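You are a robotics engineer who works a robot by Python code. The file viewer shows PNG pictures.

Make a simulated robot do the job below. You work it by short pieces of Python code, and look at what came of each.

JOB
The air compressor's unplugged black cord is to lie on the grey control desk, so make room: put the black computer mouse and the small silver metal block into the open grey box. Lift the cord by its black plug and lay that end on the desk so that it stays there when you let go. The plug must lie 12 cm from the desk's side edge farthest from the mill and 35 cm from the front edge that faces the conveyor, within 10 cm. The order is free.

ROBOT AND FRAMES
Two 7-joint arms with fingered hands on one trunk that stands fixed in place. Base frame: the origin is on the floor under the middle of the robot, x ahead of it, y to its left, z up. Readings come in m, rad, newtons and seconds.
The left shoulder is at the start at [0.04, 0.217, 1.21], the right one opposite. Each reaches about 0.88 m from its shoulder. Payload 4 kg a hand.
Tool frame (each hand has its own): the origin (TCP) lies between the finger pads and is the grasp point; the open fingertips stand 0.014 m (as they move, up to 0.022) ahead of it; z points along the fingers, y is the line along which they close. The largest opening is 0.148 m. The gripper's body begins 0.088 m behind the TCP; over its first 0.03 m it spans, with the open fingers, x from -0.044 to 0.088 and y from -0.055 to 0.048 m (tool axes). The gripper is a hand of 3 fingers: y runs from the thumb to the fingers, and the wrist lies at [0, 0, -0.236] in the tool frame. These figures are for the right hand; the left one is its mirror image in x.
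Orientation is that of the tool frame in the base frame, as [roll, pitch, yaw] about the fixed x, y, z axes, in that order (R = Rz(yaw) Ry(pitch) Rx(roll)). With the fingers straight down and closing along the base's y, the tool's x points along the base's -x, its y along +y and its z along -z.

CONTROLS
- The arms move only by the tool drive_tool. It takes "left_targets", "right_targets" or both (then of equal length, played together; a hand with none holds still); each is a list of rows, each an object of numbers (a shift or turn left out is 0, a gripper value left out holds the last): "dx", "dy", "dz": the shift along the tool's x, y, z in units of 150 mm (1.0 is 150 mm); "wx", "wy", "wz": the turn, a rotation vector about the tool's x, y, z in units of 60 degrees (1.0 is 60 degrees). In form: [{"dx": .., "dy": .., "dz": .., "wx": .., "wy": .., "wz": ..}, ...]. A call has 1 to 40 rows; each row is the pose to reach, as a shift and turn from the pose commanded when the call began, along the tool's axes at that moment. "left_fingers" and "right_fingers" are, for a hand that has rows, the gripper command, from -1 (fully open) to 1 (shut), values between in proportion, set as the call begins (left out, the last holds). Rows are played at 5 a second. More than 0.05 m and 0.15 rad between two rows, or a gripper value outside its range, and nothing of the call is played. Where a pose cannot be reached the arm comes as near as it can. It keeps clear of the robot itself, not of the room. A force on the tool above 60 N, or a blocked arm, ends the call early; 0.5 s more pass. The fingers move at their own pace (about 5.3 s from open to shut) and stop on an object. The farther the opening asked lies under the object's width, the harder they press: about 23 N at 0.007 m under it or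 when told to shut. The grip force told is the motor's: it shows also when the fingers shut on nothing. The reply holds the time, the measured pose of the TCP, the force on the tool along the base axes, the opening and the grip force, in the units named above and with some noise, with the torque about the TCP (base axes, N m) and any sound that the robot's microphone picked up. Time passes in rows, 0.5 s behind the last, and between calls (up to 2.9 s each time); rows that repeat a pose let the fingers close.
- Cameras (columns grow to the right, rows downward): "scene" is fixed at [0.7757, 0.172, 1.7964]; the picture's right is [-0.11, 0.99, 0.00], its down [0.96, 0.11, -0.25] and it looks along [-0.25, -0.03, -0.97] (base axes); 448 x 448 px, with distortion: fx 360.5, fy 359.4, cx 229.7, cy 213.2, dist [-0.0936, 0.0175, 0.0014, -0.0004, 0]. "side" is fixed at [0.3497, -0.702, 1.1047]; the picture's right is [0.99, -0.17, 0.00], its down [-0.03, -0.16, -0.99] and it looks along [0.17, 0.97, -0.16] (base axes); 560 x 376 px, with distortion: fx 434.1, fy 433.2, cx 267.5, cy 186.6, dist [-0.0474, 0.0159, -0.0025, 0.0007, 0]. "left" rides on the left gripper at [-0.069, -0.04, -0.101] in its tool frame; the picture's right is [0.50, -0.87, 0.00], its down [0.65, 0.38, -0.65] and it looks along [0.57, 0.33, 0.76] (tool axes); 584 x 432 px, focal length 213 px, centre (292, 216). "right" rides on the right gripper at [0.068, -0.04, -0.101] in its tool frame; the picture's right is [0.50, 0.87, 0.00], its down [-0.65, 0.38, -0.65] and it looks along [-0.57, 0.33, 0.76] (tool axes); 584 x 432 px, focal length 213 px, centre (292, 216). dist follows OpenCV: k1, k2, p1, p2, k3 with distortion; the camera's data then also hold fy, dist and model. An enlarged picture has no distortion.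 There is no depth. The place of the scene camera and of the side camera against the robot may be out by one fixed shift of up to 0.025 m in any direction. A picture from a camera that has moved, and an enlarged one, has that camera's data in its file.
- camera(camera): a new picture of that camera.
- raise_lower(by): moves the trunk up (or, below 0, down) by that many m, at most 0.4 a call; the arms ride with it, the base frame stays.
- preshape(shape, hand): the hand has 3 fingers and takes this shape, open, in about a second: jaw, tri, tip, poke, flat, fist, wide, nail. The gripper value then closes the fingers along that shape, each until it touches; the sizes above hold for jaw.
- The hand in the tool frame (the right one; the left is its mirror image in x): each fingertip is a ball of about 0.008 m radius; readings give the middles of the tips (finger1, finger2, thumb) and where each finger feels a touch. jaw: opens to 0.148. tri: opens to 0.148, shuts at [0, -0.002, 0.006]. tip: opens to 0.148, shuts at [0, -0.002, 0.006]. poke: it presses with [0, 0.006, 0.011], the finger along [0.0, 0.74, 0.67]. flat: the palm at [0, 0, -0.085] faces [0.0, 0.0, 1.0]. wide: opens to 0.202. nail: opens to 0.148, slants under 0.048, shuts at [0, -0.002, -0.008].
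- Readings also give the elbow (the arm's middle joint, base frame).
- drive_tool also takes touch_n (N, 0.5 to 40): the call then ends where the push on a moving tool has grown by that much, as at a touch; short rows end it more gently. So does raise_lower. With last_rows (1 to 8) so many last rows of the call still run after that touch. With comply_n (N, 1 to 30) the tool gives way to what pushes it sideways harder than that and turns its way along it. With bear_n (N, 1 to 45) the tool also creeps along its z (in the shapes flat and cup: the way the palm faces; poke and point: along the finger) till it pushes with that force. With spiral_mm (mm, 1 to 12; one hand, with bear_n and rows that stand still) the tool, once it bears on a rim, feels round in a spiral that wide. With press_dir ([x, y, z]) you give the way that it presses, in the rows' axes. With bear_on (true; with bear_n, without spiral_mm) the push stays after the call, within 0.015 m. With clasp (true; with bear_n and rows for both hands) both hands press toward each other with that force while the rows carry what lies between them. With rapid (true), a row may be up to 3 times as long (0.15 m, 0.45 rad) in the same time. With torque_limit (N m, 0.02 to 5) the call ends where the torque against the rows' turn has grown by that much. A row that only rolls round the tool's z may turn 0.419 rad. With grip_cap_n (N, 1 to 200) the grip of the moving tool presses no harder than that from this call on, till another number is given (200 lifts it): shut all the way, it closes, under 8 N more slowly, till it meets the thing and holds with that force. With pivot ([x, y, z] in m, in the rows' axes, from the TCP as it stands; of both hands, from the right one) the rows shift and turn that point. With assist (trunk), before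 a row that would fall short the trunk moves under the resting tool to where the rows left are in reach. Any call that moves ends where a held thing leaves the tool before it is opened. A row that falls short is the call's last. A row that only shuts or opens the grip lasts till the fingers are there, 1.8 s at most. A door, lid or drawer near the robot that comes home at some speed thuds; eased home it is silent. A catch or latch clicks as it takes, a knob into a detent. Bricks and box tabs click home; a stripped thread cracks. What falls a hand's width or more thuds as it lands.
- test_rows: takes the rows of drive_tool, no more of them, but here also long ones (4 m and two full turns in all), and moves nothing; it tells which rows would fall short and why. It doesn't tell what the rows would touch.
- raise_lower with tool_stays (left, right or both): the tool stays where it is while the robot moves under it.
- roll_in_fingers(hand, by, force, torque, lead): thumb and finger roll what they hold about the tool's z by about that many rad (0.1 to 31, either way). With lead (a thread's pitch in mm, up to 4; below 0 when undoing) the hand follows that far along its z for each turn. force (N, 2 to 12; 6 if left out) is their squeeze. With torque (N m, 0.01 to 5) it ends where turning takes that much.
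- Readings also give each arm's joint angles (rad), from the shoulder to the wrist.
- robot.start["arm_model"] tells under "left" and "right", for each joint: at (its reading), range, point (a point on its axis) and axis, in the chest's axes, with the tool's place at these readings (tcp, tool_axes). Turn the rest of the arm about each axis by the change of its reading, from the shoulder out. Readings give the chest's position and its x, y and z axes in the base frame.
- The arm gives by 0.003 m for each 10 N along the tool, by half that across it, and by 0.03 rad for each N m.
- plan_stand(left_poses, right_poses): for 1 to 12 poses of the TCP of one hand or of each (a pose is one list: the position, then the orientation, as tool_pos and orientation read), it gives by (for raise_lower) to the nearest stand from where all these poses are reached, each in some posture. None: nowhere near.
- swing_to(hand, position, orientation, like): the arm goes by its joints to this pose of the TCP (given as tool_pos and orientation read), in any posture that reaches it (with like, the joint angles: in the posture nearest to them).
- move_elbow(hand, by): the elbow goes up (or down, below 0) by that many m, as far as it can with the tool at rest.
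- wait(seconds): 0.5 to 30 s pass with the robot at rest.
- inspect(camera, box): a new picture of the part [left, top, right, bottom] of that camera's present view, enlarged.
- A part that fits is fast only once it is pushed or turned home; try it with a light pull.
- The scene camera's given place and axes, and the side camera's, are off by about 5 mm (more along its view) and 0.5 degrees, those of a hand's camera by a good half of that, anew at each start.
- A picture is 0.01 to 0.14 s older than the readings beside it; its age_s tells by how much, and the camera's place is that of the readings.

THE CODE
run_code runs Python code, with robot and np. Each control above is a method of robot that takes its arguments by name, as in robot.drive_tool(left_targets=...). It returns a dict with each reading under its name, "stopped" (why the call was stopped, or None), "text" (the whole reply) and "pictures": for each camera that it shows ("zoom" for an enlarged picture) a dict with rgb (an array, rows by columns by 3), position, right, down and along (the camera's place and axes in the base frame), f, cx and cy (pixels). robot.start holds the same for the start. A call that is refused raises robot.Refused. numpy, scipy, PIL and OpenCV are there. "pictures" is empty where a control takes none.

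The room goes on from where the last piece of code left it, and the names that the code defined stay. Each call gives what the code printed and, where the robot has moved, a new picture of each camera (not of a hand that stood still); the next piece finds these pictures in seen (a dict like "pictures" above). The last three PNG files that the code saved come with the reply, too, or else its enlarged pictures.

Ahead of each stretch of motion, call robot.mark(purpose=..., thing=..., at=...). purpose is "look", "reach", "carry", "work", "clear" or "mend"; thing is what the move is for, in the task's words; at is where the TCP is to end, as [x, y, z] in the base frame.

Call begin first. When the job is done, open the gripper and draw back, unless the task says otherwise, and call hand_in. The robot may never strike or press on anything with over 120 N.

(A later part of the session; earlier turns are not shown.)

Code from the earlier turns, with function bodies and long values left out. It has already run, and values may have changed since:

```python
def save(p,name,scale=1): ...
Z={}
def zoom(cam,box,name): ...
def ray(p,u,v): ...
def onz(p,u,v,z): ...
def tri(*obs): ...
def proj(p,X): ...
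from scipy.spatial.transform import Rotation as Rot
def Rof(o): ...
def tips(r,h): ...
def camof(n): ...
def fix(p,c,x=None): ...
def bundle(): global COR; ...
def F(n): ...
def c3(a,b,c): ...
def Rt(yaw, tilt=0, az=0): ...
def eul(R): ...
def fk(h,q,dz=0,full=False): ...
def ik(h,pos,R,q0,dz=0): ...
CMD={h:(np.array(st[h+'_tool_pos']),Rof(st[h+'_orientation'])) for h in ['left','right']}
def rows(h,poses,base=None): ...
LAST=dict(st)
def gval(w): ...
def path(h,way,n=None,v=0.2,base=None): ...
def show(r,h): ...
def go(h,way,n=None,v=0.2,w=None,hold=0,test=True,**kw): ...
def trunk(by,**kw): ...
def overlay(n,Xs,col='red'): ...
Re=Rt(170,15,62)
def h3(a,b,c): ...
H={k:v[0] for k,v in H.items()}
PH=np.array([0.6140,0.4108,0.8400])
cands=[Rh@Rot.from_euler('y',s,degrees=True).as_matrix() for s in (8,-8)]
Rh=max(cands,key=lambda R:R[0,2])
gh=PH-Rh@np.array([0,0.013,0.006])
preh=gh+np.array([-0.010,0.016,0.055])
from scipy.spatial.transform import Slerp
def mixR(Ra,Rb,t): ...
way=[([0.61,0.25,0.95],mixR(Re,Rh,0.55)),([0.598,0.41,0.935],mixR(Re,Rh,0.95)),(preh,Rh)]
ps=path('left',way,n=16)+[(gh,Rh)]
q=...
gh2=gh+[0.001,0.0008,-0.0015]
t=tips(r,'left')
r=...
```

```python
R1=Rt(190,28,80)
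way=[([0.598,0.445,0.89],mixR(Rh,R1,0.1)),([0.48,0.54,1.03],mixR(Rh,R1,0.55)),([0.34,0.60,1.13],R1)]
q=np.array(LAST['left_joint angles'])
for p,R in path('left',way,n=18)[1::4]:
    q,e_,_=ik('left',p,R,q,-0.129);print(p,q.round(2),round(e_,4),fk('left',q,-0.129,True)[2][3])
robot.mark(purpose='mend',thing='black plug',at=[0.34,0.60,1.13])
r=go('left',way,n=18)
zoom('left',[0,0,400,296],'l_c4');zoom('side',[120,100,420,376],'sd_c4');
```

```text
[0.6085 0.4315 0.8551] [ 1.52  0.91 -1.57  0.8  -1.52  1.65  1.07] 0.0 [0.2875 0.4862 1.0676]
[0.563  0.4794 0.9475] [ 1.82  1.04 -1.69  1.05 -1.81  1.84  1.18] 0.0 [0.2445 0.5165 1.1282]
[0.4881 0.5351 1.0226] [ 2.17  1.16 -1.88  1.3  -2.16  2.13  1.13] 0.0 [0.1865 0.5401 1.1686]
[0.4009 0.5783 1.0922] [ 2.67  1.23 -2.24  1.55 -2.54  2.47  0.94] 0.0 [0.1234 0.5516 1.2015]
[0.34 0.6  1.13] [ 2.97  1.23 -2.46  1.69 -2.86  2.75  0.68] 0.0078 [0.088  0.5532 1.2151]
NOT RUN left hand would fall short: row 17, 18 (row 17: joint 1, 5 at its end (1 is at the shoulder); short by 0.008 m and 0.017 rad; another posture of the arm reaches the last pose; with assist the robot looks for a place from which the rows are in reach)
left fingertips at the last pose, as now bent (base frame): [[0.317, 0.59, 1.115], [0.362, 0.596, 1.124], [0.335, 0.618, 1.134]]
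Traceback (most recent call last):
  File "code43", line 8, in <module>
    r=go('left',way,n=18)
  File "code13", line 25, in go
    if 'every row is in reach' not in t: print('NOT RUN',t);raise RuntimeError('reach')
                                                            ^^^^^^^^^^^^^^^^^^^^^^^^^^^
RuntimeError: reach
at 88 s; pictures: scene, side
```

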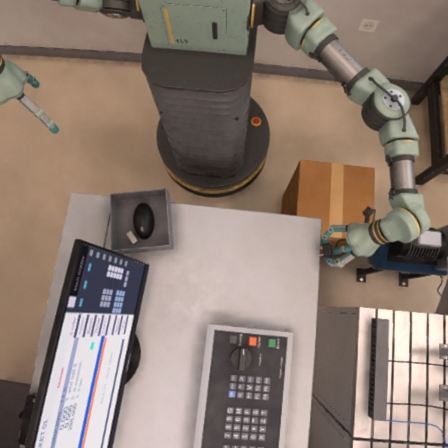

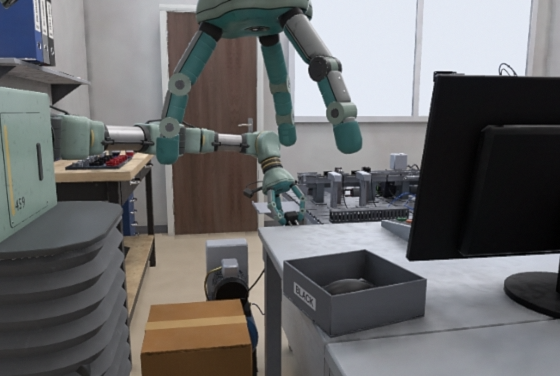

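```python
R1=Rt(188,25,55);R2=Rt(190,32,25);R3=Rt(195,32,0);R4=Rt(215,20,-5);R5=Rt(232,11,-5)
way1=[([0.598,0.445,0.885],mixR(Rh,R1,0.1)),([0.48,0.54,0.97],mixR(Rh,R1,0.55)),([0.35,0.60,1.04],R1)]
way2=[([0.37,0.35,1.15],R2),([0.42,0.04,1.24],R3)]
way3=[([0.53,0.05,1.03],R4),([0.68,0.065,0.875],R5)]
ps=path('left',way1,n=12);ps+=path('left',way2,n=12,base=ps[-1]);ps+=path('left',way3,n=12,base=ps[-1])
print(robot.test_rows(left_targets=rows('left',ps))['text'])
q=np.array(LAST['left_joint angles'])
for p,R in ps[1::2]:
    q,e_,_=ik('left',p,R,q,-0.129);print(p,q.round(2),round(e_,4),fk('left',q,-0.129,True)[2][[3,5]].round(2).tolist())
```

```text
left hand would fall short: row 12 (row 12: joint 5 at its end (1 is at the shoulder); short by 0.006 m and 0.017 rad; another posture of the arm reaches the last pose; with assist the robot looks for a place from which the rows are in reach)
left fingertips at the last pose, as now bent (base frame): [[0.675, 0.04, 0.869], [0.701, 0.077, 0.875], [0.665, 0.077, 0.869]]
[0.6064 0.4346 0.8631] [ 1.54  0.93 -1.57  0.83 -1.53  1.65  1.08] 0.0 [[0.28, 0.49, 1.07], [0.56, 0.55, 1.06]]
[0.5682 0.4744 0.918 ] [ 1.72  1.07 -1.63  1.08 -1.73  1.72  1.2 ] 0.0 [[0.24, 0.52, 1.11], [0.52, 0.55, 1.13]]
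[0.5065 0.5228 0.9547] [ 1.89  1.25 -1.68  1.35 -1.99  1.86  1.25] 0.0 [[0.18, 0.55, 1.12], [0.45, 0.55, 1.18]]
[0.4401 0.5621 0.9937] [ 2.08  1.39 -1.72  1.6  -2.32  2.11  1.18] 0.0 [[0.12, 0.57, 1.12], [0.38, 0.54, 1.22]]
[0.3747 0.5911 1.0281] [ 2.24  1.52 -1.7   1.82 -2.72  2.47  0.94] 0.0 [[0.08, 0.58, 1.11], [0.32, 0.53, 1.25]]
[0.35 0.6  1.04] [ 2.97  1.55 -2.38  1.89 -2.86  2.59  0.83] 0.0019 [[0.07, 0.58, 1.11], [0.3, 0.52, 1.25]]
[0.3519 0.5603 1.06  ] [ 2.97  1.51 -2.33  1.99 -2.78  2.6   0.97] 0.0 [[0.07, 0.58, 1.12], [0.28, 0.48, 1.27]]
[0.3602 0.4493 1.1111] [ 2.77  1.33 -2.03  2.16 -2.43  2.46  1.48] 0.0 [[0.09, 0.56, 1.18], [0.26, 0.38, 1.31]]
[0.3728 0.3252 1.1587] [ 2.58  1.04 -1.7   2.18 -2.18  2.37  1.94] 0.0 [[0.16, 0.52, 1.26], [0.26, 0.28, 1.36]]
[0.3905 0.1992 1.1992] [ 2.46  0.71 -1.49  2.04 -2.09  2.33  2.24] 0.0 [[0.23, 0.43, 1.31], [0.27, 0.17, 1.4]]
[0.4115 0.0826 1.2304] [ 2.41  0.42 -1.4   1.81 -2.09  2.29  2.41] 0.0 [[0.27, 0.34, 1.34], [0.29, 0.07, 1.43]]
[0.42 0.04 1.24] [ 2.39  0.32 -1.38  1.7  -2.1   2.27  2.45] 0.0 [[0.28, 0.3, 1.34], [0.3, 0.04, 1.44]]
[0.4319 0.041  1.2085] [ 2.31  0.33 -1.37  1.75 -2.12  2.25  2.54] 0.0 [[0.3, 0.31, 1.32], [0.31, 0.04, 1.41]]
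[0.4713 0.0445 1.1247] [ 2.09  0.36 -1.38  1.81 -2.2   2.17  2.73] 0.0 [[0.34, 0.32, 1.26], [0.37, 0.05, 1.34]]
[0.524  0.0494 1.0386] [ 1.89  0.37 -1.42  1.73 -2.28  2.07  2.83] 0.0 [[0.37, 0.32, 1.19], [0.44, 0.06, 1.26]]
[0.5872 0.0556 0.9601] [ 1.72  0.32 -1.46  1.49 -2.33  1.96  2.83] 0.0 [[0.39, 0.3, 1.14], [0.52, 0.06, 1.19]]
[0.654  0.0623 0.8963] [ 1.61  0.2  -1.48  1.08 -2.32  1.85  2.72] 0.0 [[0.4, 0.26, 1.1], [0.6, 0.07, 1.13]]
[0.68  0.065 0.875] [ 1.58  0.12 -1.48  0.83 -2.3   1.8   2.63] 0.0 [[0.41, 0.23, 1.09], [0.64, 0.07, 1.11]]
at 88 s; pictures: scene, side
```

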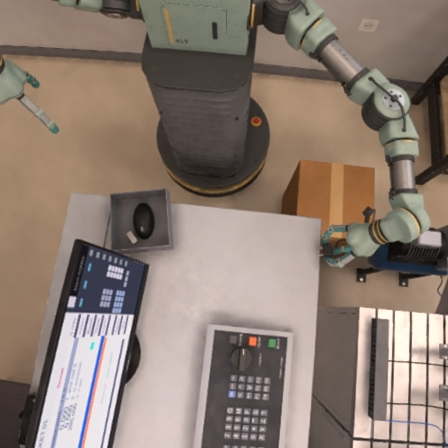

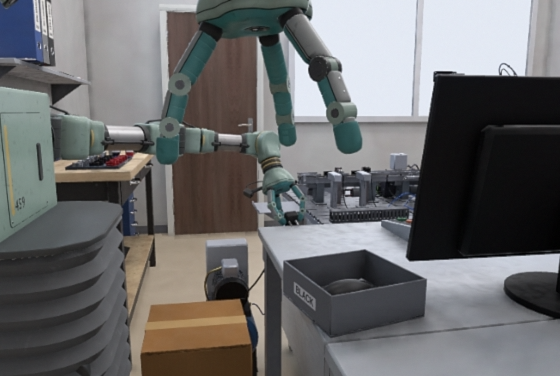

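```python
R1=Rt(186,24,35)
way1=[([0.598,0.445,0.885],mixR(Rh,R1,0.1)),([0.48,0.535,0.96],mixR(Rh,R1,0.55)),([0.34,0.585,1.02],R1)]
robot.mark(purpose='mend',thing='black plug',at=[0.34,0.585,1.02])
r=go('left',way1,n=16)
zoom('left',[0,0,400,296],'l_c4');zoom('side',[120,130,420,376],'sd_c4');
```

```text
rows 16 err [-0.0011  0.0001 -0.0011] [-0.2086 -0.0883  0.0625]
stopped: None
time: 91.5
left_tool_pos: [0.3389, 0.5851, 1.0189]
left_orientation: [-2.933, -0.365, 0.068]
left_wrist_force: [-0.1, 0.7, -1.2]
left_ft_torque: [-0.03, -0.02, -0.01]
left_gripper_width: 0.038
left_grasp_force: 18.4
left_shape: jaw
left_fingertips: [[-0.0237, 0.0095, 0.0045], [0.0218, 0.0091, 0.0039], [0.0009, -0.0193, 0.0023]]
left_touch: [[-0.0184, 0.0099, 0.0049], [0.0169, 0.0089, 0.0046], [-0.0001, -0.0138, 0.0029]]
left_joint angles: [2.094, 1.676, -1.48, 1.974, -2.627, 2.402, 0.97]
left_elbow: [0.0326, 0.5814, 1.0761]
left joints allow a turn about the tool's z of: [4.014, -2.094]
trunk travel left (down, up): [-0.25, 0.256]
chest position: [0.002, 0.001, 1.0792]
l_c4 (432, 584, 3) {'position': array([0.2357, 0.5953, 1.0935]), 'right': array([0.3443, 0.8734, 0.3444]), 'down': array([ 0.4445, -0.4748,  0.7596]), 'along': array([ 0.827 , -0.1084, -0.5516]), 'f': 311.1, 'cx': 426.2, 'cy': 315.2, 'age_s': 0.109}
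sd_c4 (375, 560, 3) {'position': array([ 0.3497, -0.702 ,  1.1047]), 'right': array([ 0.9858, -0.1679,  0.    ]), 'down': array([-0.0274, -0.1608, -0.9866]), 'along': array([ 0.1656,  0.9726, -0.1631]), 'f': 651.6, 'cx': 276.3, 'cy': 85.3, 'age_s': 0.108}
at 92 s; pictures: scene, left, side, l_c4.png, sd_c4.png
```

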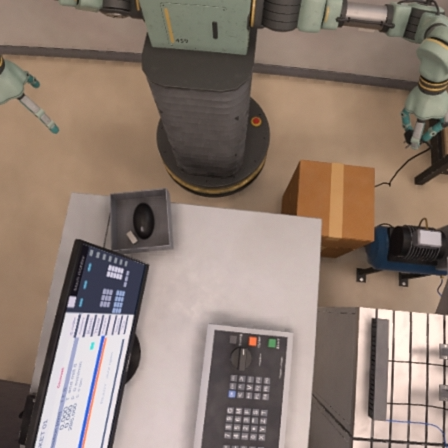

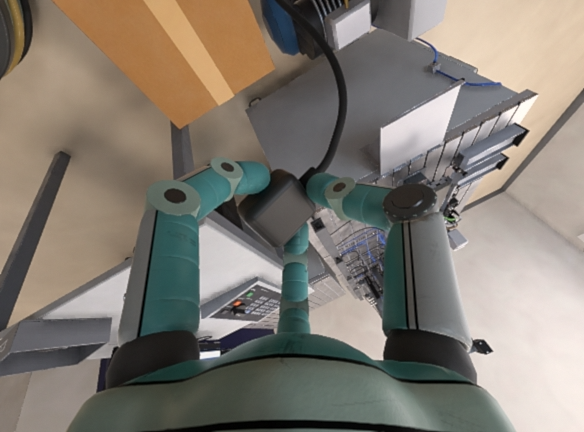

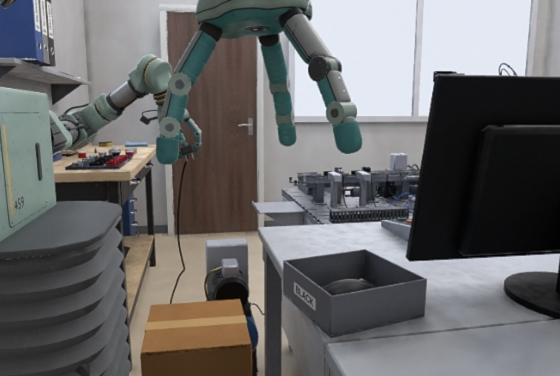

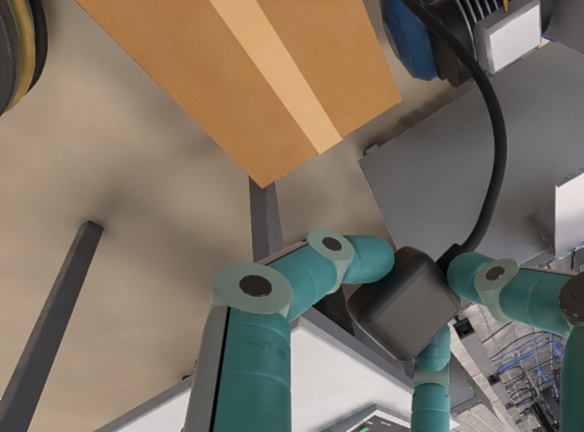

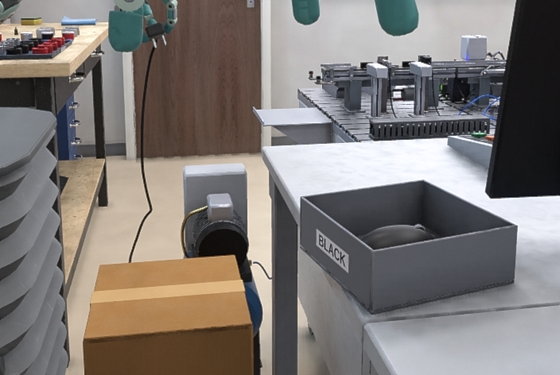

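```python
for i in range(2):
    r=robot.wait(seconds=5);LAST.update(r);print(r['left_mean force'],r['right_mean force'],r['left_ft_torque'])
zoom('scene',[320,110,448,290],'sc_c5');zoom('right',[300,160,480,400],'r_c5');
```

```text
[0.09, 0.21, -1.31] [-0.01, -0.17, 0.02] [-0.01, -0.02, 0.0]
[-0.1, 0.06, -1.33] [-0.08, -0.01, 0.05] [-0.03, 0.0, 0.0]
sc_c5 (448, 448, 3) {'position': array([0.7757, 0.172 , 1.7964]), 'right': array([-0.1139,  0.9935,  0.    ]), 'down': array([ 0.9612,  0.1101, -0.2531]), 'along': array([-0.2514, -0.0288, -0.9674]), 'f': 857.5, 'cx': -155.6, 'cy': 257.8, 'age_s': 0.104}
r_c5 (432, 584, 3) {'position': array([ 0.3763, -0.4097,  1.2024]), 'right': array([-0.9031,  0.4214, -0.0833]), 'down': array([0.2676, 0.7037, 0.6582]), 'along': array([ 0.336 ,  0.5721, -0.7482]), 'f': 383.7, 'cx': 115.6, 'cy': 100.8, 'age_s': 0.13}
at 102 s; pictures: scene, side, sc_c5.png, r_c5.png
```

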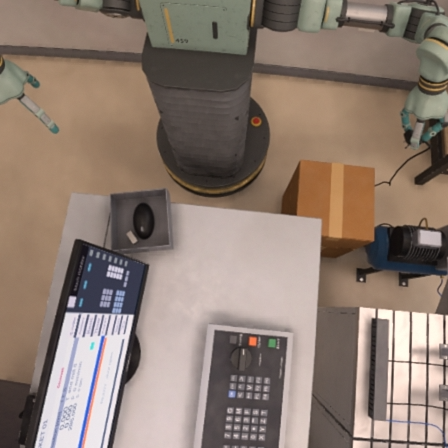

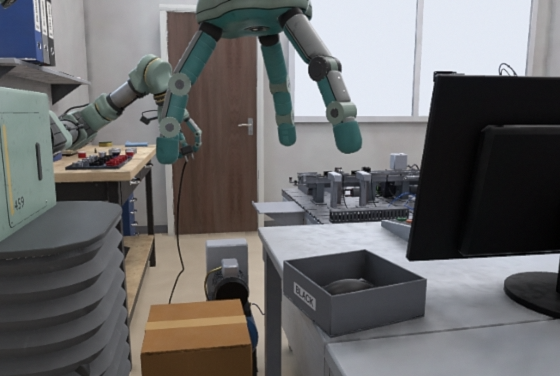

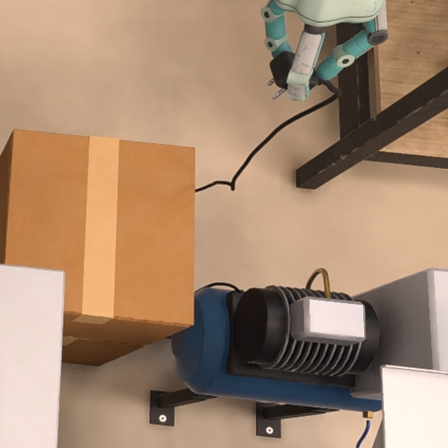

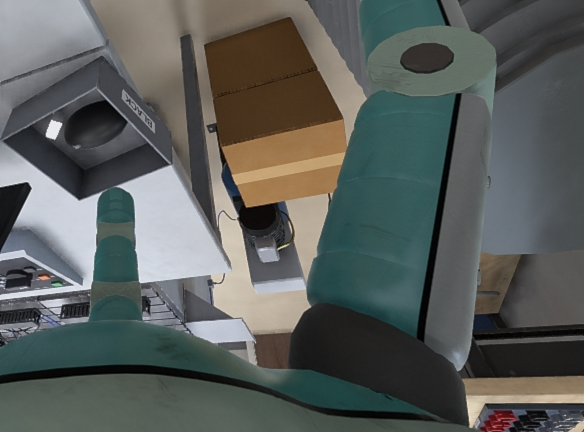

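```python
R2=Rt(188,30,20);R3=Rt(190,30,0)
robot.mark(purpose='mend',thing='black plug',at=[0.44,0.04,1.22])
r=go('left',[([0.38,0.33,1.14],R2),([0.44,0.04,1.22],R3)],n=24)
r=robot.wait(seconds=2);LAST.update(r);print(r['left_mean force'])
zoom('scene',[140,40,448,300],'sc_c6');zoom('side',[100,0,460,376],'sd_c6');
```

```text
rows 24 err [-0.0017 -0.0019 -0.0009] [-0.0196 -0.0713 -0.0682]
stopped: None
time: 106.9
left_tool_pos: [0.4383, 0.0381, 1.2191]
left_orientation: [3.041, -0.516, 0.2]
left_wrist_force: [0.1, 0.8, -1.4]
left_ft_torque: [0.01, 0.03, -0.01]
left_gripper_width: 0.0378
left_grasp_force: 17.5
left_shape: jaw
left_fingertips: [[-0.0245, 0.0112, 0.0046], [0.0216, 0.01, 0.0048], [-0.0001, -0.0184, 0.0028]]
left_touch: [[-0.019, 0.0107, 0.0051], [0.0168, 0.0105, 0.0038], [-0.0001, -0.0129, 0.0022]]
left_joint angles: [2.269, 0.302, -1.286, 1.696, -2.267, 2.396, 2.288]
left_elbow: [0.3079, 0.2976, 1.3177]
left joints allow a turn about the tool's z of: [5.411, -1.047]
trunk travel left (down, up): [-0.25, 0.256]
chest position: [0.0036, -0.0002, 1.0789]
[-0.02, 0.09, -1.48]
sc_c6 (448, 448, 3) {'position': array([0.7757, 0.172 , 1.7964]), 'right': array([-0.1139,  0.9935,  0.    ]), 'down': array([ 0.9612,  0.1101, -0.2531]), 'along': array([-0.2514, -0.0288, -0.9674]), 'f': 498.6, 'cx': 127.5, 'cy': 289.0, 'age_s': 0.099}
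sd_c6 (375, 560, 3) {'position': array([ 0.3497, -0.702 ,  1.1047]), 'right': array([ 0.9858, -0.1679,  0.    ]), 'down': array([-0.0274, -0.1608, -0.9866]), 'along': array([ 0.1656,  0.9726, -0.1631]), 'f': 425.7, 'cx': 267.5, 'cy': 185.3, 'age_s': 0.105}
at 109 s; pictures: scene, left, side, sc_c6.png, sd_c6.png
```

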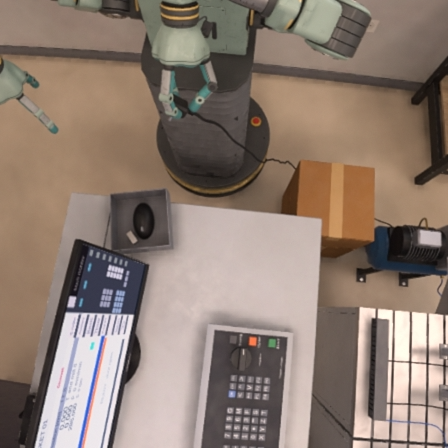

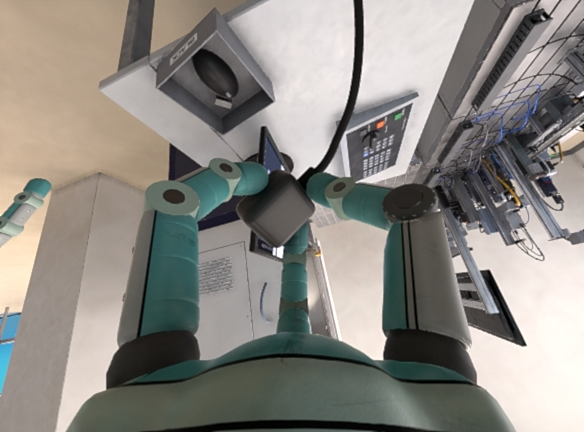

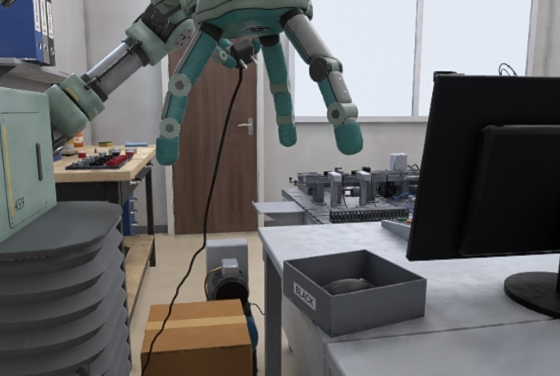

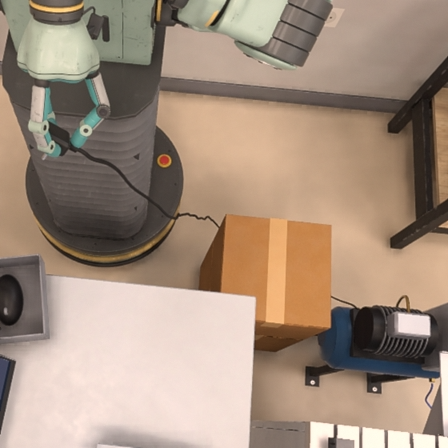

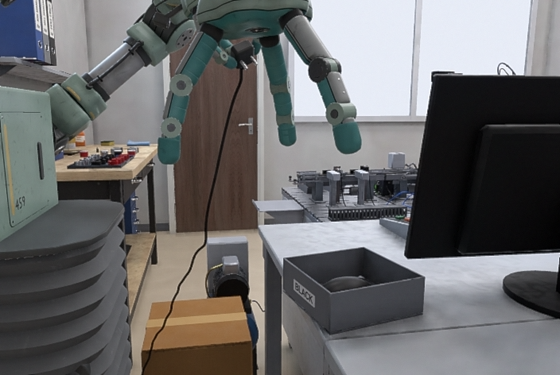

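```python
zoom('scene',[170,85,330,245],'sc_c7');zoom('side',[60,180,352,376],'sd_c7');zoom('right',[320,140,520,330],'r_c7');
```

```text
sc_c7 (448, 448, 3) {'position': array([0.7757, 0.172 , 1.7964]), 'right': array([-0.1139,  0.9935,  0.    ]), 'down': array([ 0.9612,  0.1101, -0.2531]), 'along': array([-0.2514, -0.0288, -0.9674]), 'f': 987.7, 'cx': 166.7, 'cy': 360.0, 'age_s': 0.099}
sd_c7 (375, 560, 3) {'position': array([ 0.3497, -0.702 ,  1.1047]), 'right': array([ 0.9858, -0.1679,  0.    ]), 'down': array([-0.0274, -0.1608, -0.9866]), 'along': array([ 0.1656,  0.9726, -0.1631]), 'f': 811.6, 'cx': 398.2, 'cy': 12.1, 'age_s': 0.105}
r_c7 (432, 584, 3) {'position': array([ 0.3766, -0.4114,  1.2006]), 'right': array([-0.9031,  0.4215, -0.0831]), 'down': array([0.2668, 0.7018, 0.6605]), 'along': array([ 0.3368,  0.5743, -0.7462]), 'f': 484.7, 'cx': 1.0, 'cy': 172.8, 'age_s': 0.126}
at 109 s; pictures: sc_c7.png, sd_c7.png, r_c7.png
```

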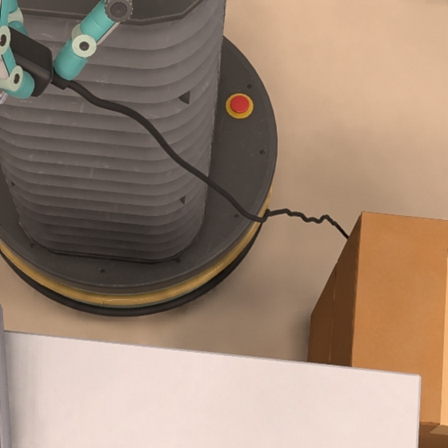

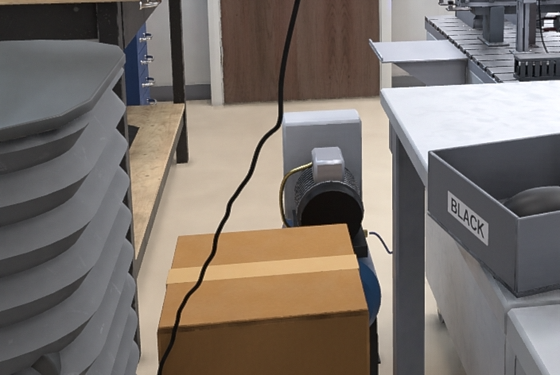

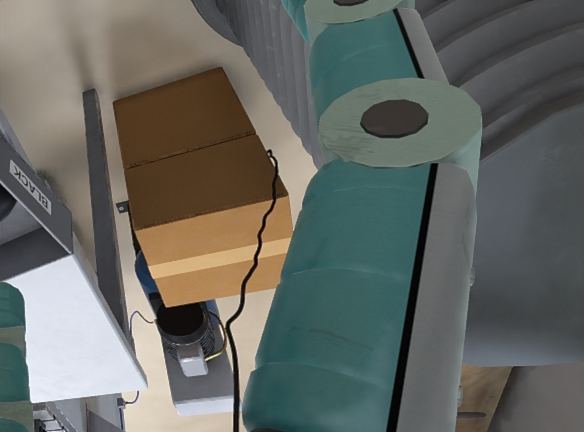

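```python
zoom('scene',[345,185,435,275],'sc_c8');zoom('side',[130,250,270,345],'sd_c8');r=robot.camera(camera='right');save(r['pictures']['right'],'r_full.png',2);Z['r_full']=r['pictures']['right']
```

```text
sc_c8 (448, 448, 3) {'position': array([0.7757, 0.172 , 1.7964]), 'right': array([-0.1139,  0.9935,  0.    ]), 'down': array([ 0.9612,  0.1101, -0.2531]), 'along': array([-0.2514, -0.0288, -0.9674]), 'f': 1685.0, 'cx': -544.4, 'cy': 143.1, 'age_s': 0.099}
sd_c8 (375, 560, 3) {'position': array([ 0.3497, -0.702 ,  1.1047]), 'right': array([ 0.9858, -0.1679,  0.    ]), 'down': array([-0.0274, -0.1608, -0.9866]), 'along': array([ 0.1656,  0.9726, -0.1631]), 'f': 1673.6, 'cx': 543.6, 'cy': -245.5, 'age_s': 0.105}
at 109 s; pictures: sc_c8.png, sd_c8.png, r_full.png
```

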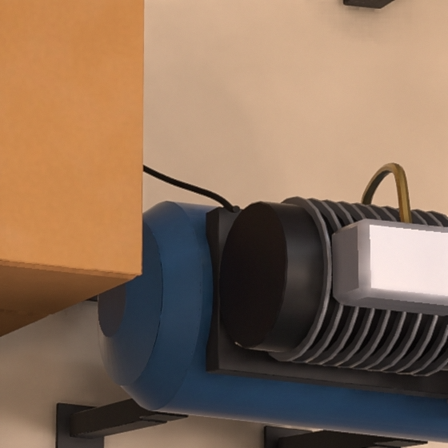

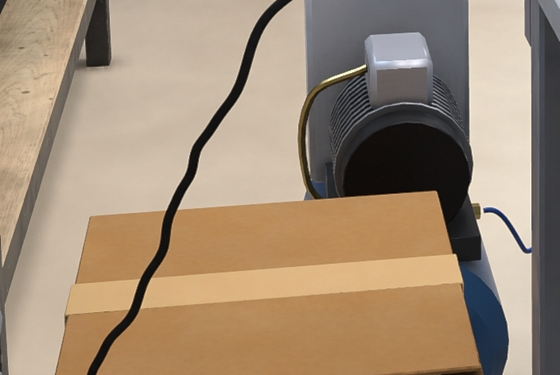

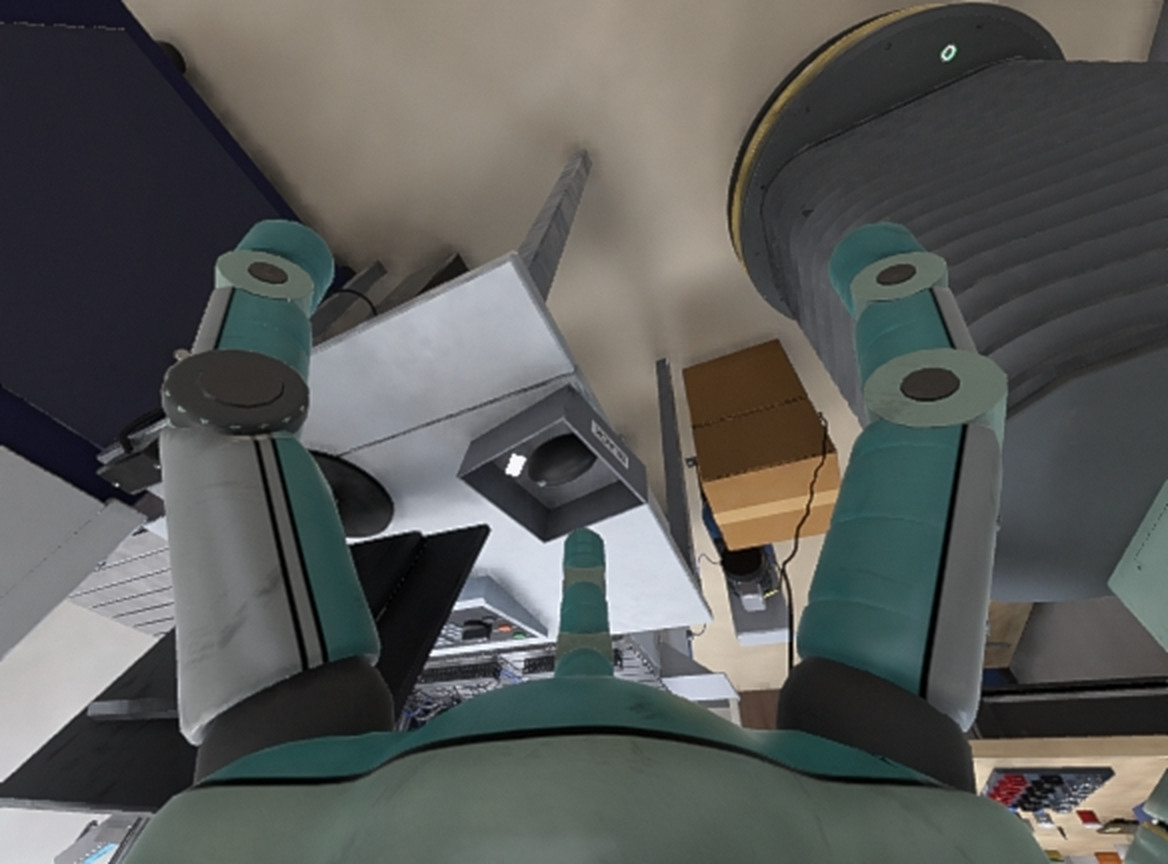

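```python
def dens(poly,k=12):
    poly=np.array(poly,float);return np.concatenate([np.linspace(a,b,k,endpoint=False) for a,b in zip(poly[:-1],poly[1:])]+[poly[-1:]])
def curve(nA,ptsA,nB,polyB):
    pp=dens(polyB);out=[]
    fa,fb=F(nA),F(nB)
    for uv in ptsA:
        res=[tri((fb,*q),(fa,*uv)) for q in pp];i=np.argmin([a[1][0] for a in res]);print(uv,pp[i].round(),res[i]);out.append(res[i][0])
    out=np.array(out);print('len',np.linalg.norm(np.diff(out,axis=0),axis=1).cumsum());return out
scp=[(62,83),(80,90),(100,103),(130,112),(150,128),(172,155),(210,182),(240,209),(260,219),(270,213),(285,211),(300,214),(315,220),(326,216),(337,226),(347,238)]
c=curve('sd_c7',[(297,2),(285,60),(280,125),(262,143),(252,170),(230,203),(215,245),(198,283),(179,315),(170,350),(160,373)],'sc_c7',scp)
c=curve('r_c7',[(236,420),(228,328),(245,290),(259,240),(273,200),(276,170),(270,152)],'sc_c7',scp)
o,d=ray(F('r_c7'),267,152);print(o+d*(0.38-o[1])/d[1])
o,d=ray(F('sc_c7'),347,238);print(o+d*(0.208-o[0])/d[0])
```

```text
(297, 2) [188. 166.] (array([0.3944, 0.1412, 0.9909]), [0.0003, 0.0003])
(285, 60) [218. 189.] (array([0.3818, 0.1703, 0.9227]), [0.0002, 0.0002])
(280, 125) [260. 219.] (array([0.3738, 0.2184, 0.8354]), [0.0017, 0.0017])
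(262, 143) [269. 214.] (array([0.354 , 0.2293, 0.8104]), [0.0, 0.0])
(252, 170) [268. 214.] (array([0.3414, 0.2296, 0.7778]), [0.0001, 0.0001])
(230, 203) [288. 212.] (array([0.3134, 0.2557, 0.7278]), [0.0, 0.0])
(215, 245) [278. 212.] (array([0.2941, 0.2475, 0.6788]), [0.0, 0.0])
(198, 283) [315. 220.] (array([0.267 , 0.3027, 0.6028]), [0.0, 0.0])
(179, 315) [323. 217.] (array([0.2394, 0.3193, 0.5514]), [0.0001, 0.0001])
(170, 350) [278. 212.] (array([0.2339, 0.2573, 0.5402]), [0.0001, 0.0001])
(160, 373) [279. 212.] (array([0.2197, 0.2612, 0.508 ]), [0.0001, 0.0001])
len [0.0752 0.1752 0.2089 0.2439 0.3068 0.3601 0.4579 0.5185 0.5818 0.6172]
(236, 420) [188. 166.] (array([0.3913, 0.141 , 0.9847]), [0.0002, 0.0002])
(228, 328) [257. 217.] (array([0.3736, 0.2147, 0.8428]), [0.0, 0.0])
(245, 290) [274. 212.] (array([0.3379, 0.2364, 0.7775]), [0.0001, 0.0001])
(259, 240) [284. 211.] (array([0.2943, 0.2547, 0.6837]), [0.0, 0.0])
(273, 200) [323. 217.] (array([0.2404, 0.319 , 0.5539]), [0.0001, 0.0001])
(276, 170) [335. 224.] (array([0.2068, 0.3492, 0.4541]), [0.0, 0.0])
(270, 152) [268. 214.] (array([0.2249, 0.2468, 0.5089]), [0.0001, 0.0001])
len [0.1609 0.2384 0.3434 0.498  0.6075 0.7251]
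[0.1994 0.38   0.3663]
[0.208  0.3745 0.4096]
at 109 s; pictures: none, as the robot has not moved
```

```python
R4=Rt(180,35,12)
robot.mark(purpose='mend',thing='black plug',at=[0.63,0.45,1.20])
r=go('left',[([0.51,0.28,1.26],Rt(185,33,6)),([0.63,0.45,1.20],R4)],n=19)
r=robot.wait(seconds=2);LAST.update(r);print(r['left_mean force'])
zoom('scene',[260,120,448,308],'sc_c9');zoom('side',[90,30,450,376],'sd_c9');zoom('right',[320,140,520,330],'r_c9');
```

```text
rows 19 err [-0.0019 -0.0013 -0.0013] [-0.2365 -0.0106  0.2094]
stopped: None
time: 113.5
left_tool_pos: [0.6281, 0.4487, 1.1987]
left_orientation: [-3.002, -0.596, -0.038]
left_wrist_force: [0.0, -1.0, -2.0]
left_ft_torque: [-0.04, 0.05, 0.04]
left_gripper_width: 0.0372
left_grasp_force: 17.8
left_shape: jaw
left_fingertips: [[-0.0245, 0.0112, 0.0046], [0.0216, 0.01, 0.0048], [-0.0001, -0.0184, 0.0028]]
left_touch: [[-0.019, 0.0114, 0.0058], [0.0164, 0.0104, 0.0038], [0.0003, -0.013, 0.0028]]
left_joint angles: [2.203, 0.815, -1.618, 1.066, -2.283, 1.932, 1.166]
left_elbow: [0.2611, 0.4625, 1.2394]
left joints allow a turn about the tool's z of: [4.189, -2.094]
trunk travel left (down, up): [-0.25, 0.256]
chest position: [0.0049, 0.0004, 1.0791]
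[-0.45, -0.18, -1.67]
sc_c9 (448, 448, 3) {'position': array([0.7757, 0.172 , 1.7964]), 'right': array([-0.1139,  0.9935,  0.    ]), 'down': array([ 0.9612,  0.1101, -0.2531]), 'along': array([-0.2514, -0.0288, -0.9674]), 'f': 817.9, 'cx': -69.0, 'cy': 222.6, 'age_s': 0.109}
sd_c9 (375, 560, 3) {'position': array([ 0.3497, -0.702 ,  1.1047]), 'right': array([ 0.9858, -0.1679,  0.    ]), 'down': array([-0.0274, -0.1608, -0.9866]), 'along': array([ 0.1656,  0.9726, -0.1631]), 'f': 462.7, 'cx': 277.4, 'cy': 168.9, 'age_s': 0.115}
r_c9 (432, 584, 3) {'position': array([ 0.376 , -0.4099,  1.2022]), 'right': array([-0.9024,  0.4232, -0.0819]), 'down': array([0.2696, 0.7023, 0.6589]), 'along': array([ 0.3363,  0.5725, -0.7478]), 'f': 484.7, 'cx': 1.0, 'cy': 172.8, 'age_s': 0.102}
at 115 s; pictures: scene, left, side, sc_c9.png, sd_c9.png, r_c9.png
```

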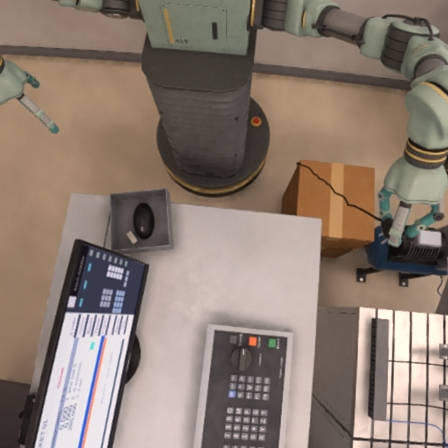

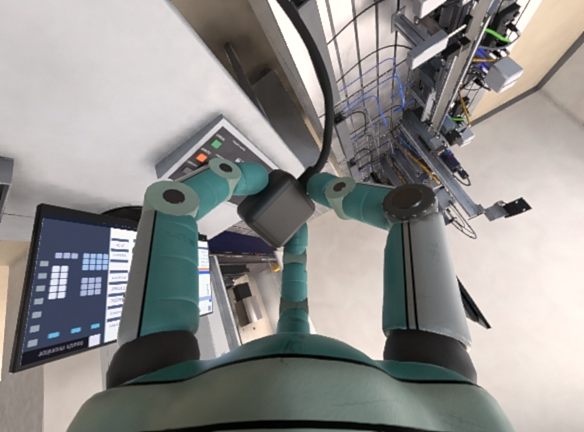

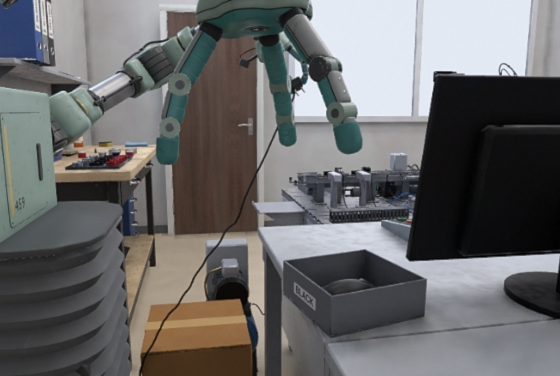

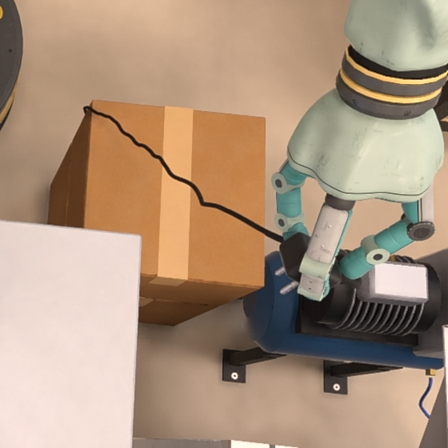

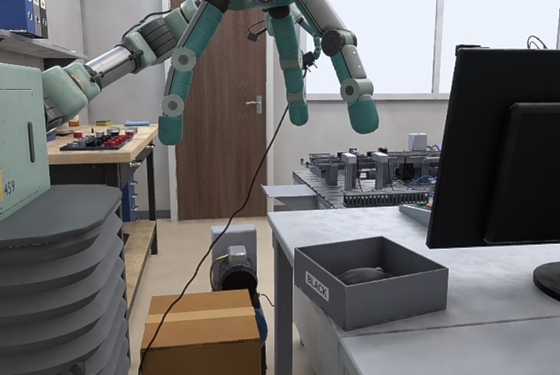

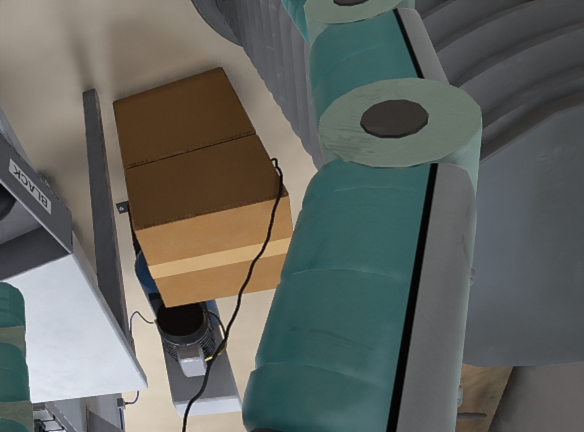

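```python
robot.mark(purpose='mend',thing='black plug',at=[0.63,0.45,1.39])
r=trunk(0.19)
r=robot.wait(seconds=1.5);LAST.update(r);print(r['left_mean force'])
zoom('scene',[260,120,448,308],'sc_c9');zoom('side',[90,30,450,376],'sd_c9');zoom('right',[320,140,520,330],'r_c9');
```

```text
time: 118.6
left_tool_pos: [0.6297, 0.4506, 1.3878]
left_orientation: [-3.0, -0.596, -0.04]
left_wrist_force: [-1.1, 0.8, -1.9]
left_ft_torque: [-0.05, -0.01, 0.02]
left_gripper_width: 0.0375
left_grasp_force: 17.9
left_shape: jaw
left_fingertips: [[-0.0245, 0.0112, 0.0046], [0.0216, 0.01, 0.0048], [-0.0001, -0.0184, 0.0028]]
left_touch: [[-0.0186, 0.0111, 0.0049], [0.0178, 0.0106, 0.004], [0.0005, -0.0127, 0.0028]]
left_joint angles: [2.192, 0.815, -1.595, 1.066, -2.304, 1.944, 1.157]
left_elbow: [0.2601, 0.4623, 1.4282]
right_tool_pos: [0.419, -0.3413, 1.2907]
right_orientation: [-3.075, 0.05, -2.53]
right_wrist_force: [-0.1, -0.9, -0.2]
right_ft_torque: [-0.01, 0.02, -0.02]
right_gripper_width: 0.1473
right_grasp_force: 0.0
right_shape: jaw
right_fingertips: [[0.0708, 0.0417, 0.0062], [-0.0713, 0.0405, 0.0056], [0.0007, -0.0821, 0.0064]]
right_joint angles: [2.566, 0.953, -2.103, 1.792, -1.803, 2.142, 0.951]
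right_elbow: [0.1789, -0.4965, 1.4555]
trunk travel left (down, up): [-0.44, 0.066]
chest position: [0.0063, 0.0019, 1.269]
chest axes: [[1.0, 0.0, -0.0043], [0.0, 1.0, -0.0003], [0.0043, 0.0003, 1.0]]
[-0.35, 0.17, -1.23]
sc_c9 (448, 448, 3) {'position': array([0.7757, 0.172 , 1.7964]), 'right': array([-0.1139,  0.9935,  0.    ]), 'down': array([ 0.9612,  0.1101, -0.2531]), 'along': array([-0.2514, -0.0288, -0.9674]), 'f': 817.9, 'cx': -69.0, 'cy': 222.6, 'age_s': 0.1}
sd_c9 (375, 560, 3) {'position': array([ 0.3497, -0.702 ,  1.1047]), 'right': array([ 0.9858, -0.1679,  0.    ]), 'down': array([-0.0274, -0.1608, -0.9866]), 'along': array([ 0.1656,  0.9726, -0.1631]), 'f': 462.7, 'cx': 277.4, 'cy': 168.9, 'age_s': 0.106}
r_c9 (432, 584, 3) {'position': array([ 0.3768, -0.4108,  1.393 ]), 'right': array([-0.9034,  0.4209, -0.0824]), 'down': array([0.2681, 0.7041, 0.6576]), 'along': array([ 0.3347,  0.572 , -0.749 ]), 'f': 484.7, 'cx': 1.0, 'cy': 172.8, 'age_s': 0.127}
at 120 s; pictures: scene, right, left, side, sc_c9.png, sd_c9.png, r_c9.png
```

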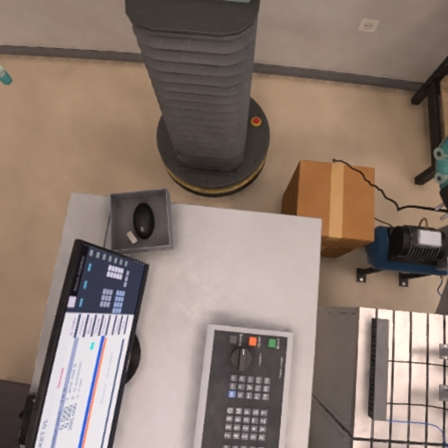

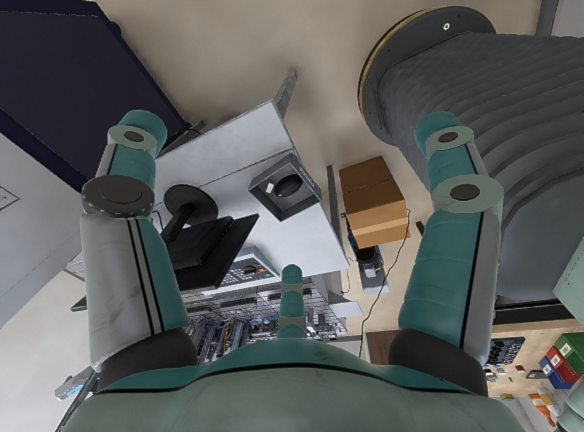

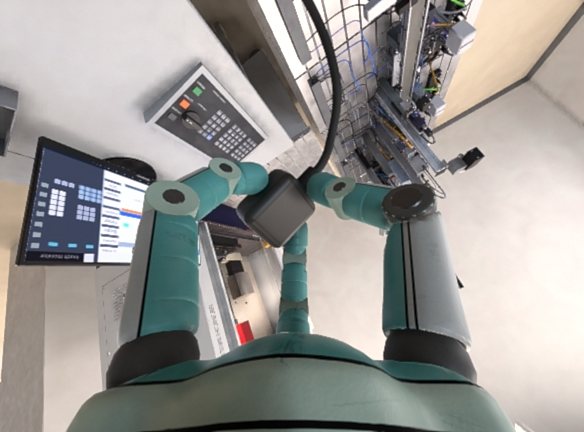

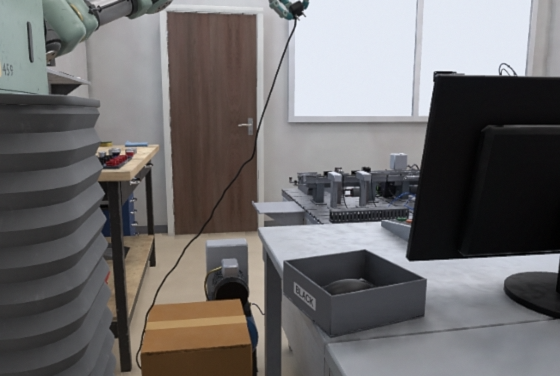

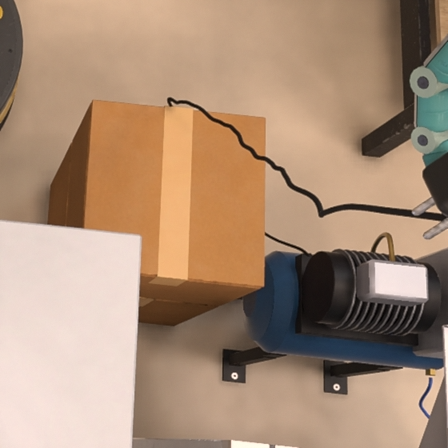

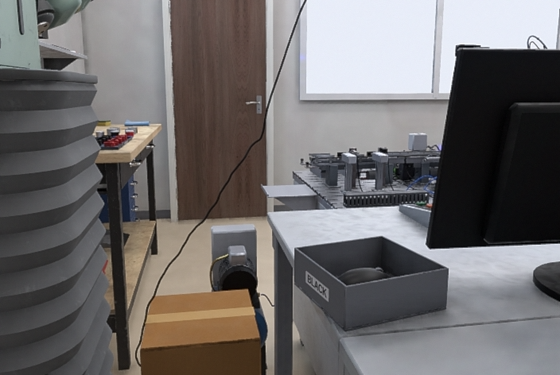

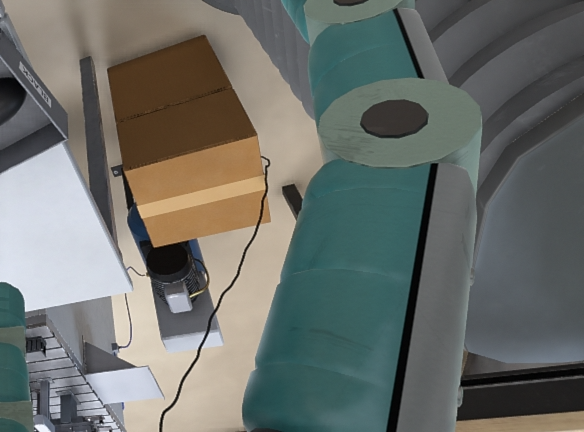

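```python
robot.mark(purpose='mend',thing='black plug',at=[0.63,0.45,1.20])
r=trunk(-0.19)
r=robot.wait(seconds=1.5);LAST.update(r);print(r['left_mean force'])
zoom('scene',[260,120,448,308],'sc_c9');zoom('side',[90,30,450,376],'sd_c9');zoom('right',[320,140,520,330],'r_c9');
```

```text
time: 123.5
left_tool_pos: [0.6276, 0.451, 1.1994]
left_orientation: [-2.999, -0.6, -0.038]
left_wrist_force: [1.0, 0.6, -0.9]
left_ft_torque: [-0.04, 0.02, 0.02]
left_gripper_width: 0.0379
left_grasp_force: 17.8
left_shape: jaw
left_fingertips: [[-0.0245, 0.0112, 0.0046], [0.0216, 0.01, 0.0048], [-0.0001, -0.0184, 0.0028]]
left_touch: [[-0.0185, 0.0113, 0.0054], [0.017, 0.0095, 0.0039], [0.0, -0.0132, 0.0018]]
left_joint angles: [2.196, 0.813, -1.602, 1.063, -2.299, 1.941, 1.155]
left_elbow: [0.2588, 0.4604, 1.2394]
right_tool_pos: [0.4178, -0.3418, 1.1012]
right_orientation: [-3.074, 0.052, -2.532]
right_wrist_force: [-0.7, -0.7, 0.6]
right_ft_torque: [-0.01, 0.03, -0.03]
right_gripper_width: 0.1473
right_grasp_force: 0.1
right_shape: jaw
right_fingertips: [[0.0708, 0.0417, 0.0062], [-0.0713, 0.0405, 0.0056], [0.0007, -0.0821, 0.0064]]
right_joint angles: [2.566, 0.949, -2.107, 1.785, -1.801, 2.142, 0.948]
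right_elbow: [0.1813, -0.5002, 1.2696]
trunk travel left (down, up): [-0.25, 0.256]
chest position: [0.0047, -0.0009, 1.0782]
chest axes: [[1.0, 0.0, -0.0039], [0.0, 1.0, -0.0003], [0.0039, 0.0003, 1.0]]
[-0.1, 0.08, -1.01]
sc_c9 (448, 448, 3) {'position': array([0.7757, 0.172 , 1.7964]), 'right': array([-0.1139,  0.9935,  0.    ]), 'down': array([ 0.9612,  0.1101, -0.2531]), 'along': array([-0.2514, -0.0288, -0.9674]), 'f': 817.9, 'cx': -69.0, 'cy': 222.6, 'age_s': 0.129}
sd_c9 (375, 560, 3) {'position': array([ 0.3497, -0.702 ,  1.1047]), 'right': array([ 0.9858, -0.1679,  0.    ]), 'down': array([-0.0274, -0.1608, -0.9866]), 'along': array([ 0.1656,  0.9726, -0.1631]), 'f': 462.7, 'cx': 277.4, 'cy': 168.9, 'age_s': 0.101}
r_c9 (432, 584, 3) {'position': array([ 0.3756, -0.4109,  1.2028]), 'right': array([-0.9027,  0.4223, -0.0826]), 'down': array([0.2681, 0.7021, 0.6597]), 'along': array([ 0.3365,  0.5734, -0.747 ]), 'f': 484.7, 'cx': 1.0, 'cy': 172.8, 'age_s': 0.122}
at 125 s; pictures: scene, right, left, side, sc_c9.png, sd_c9.png, r_c9.png
```

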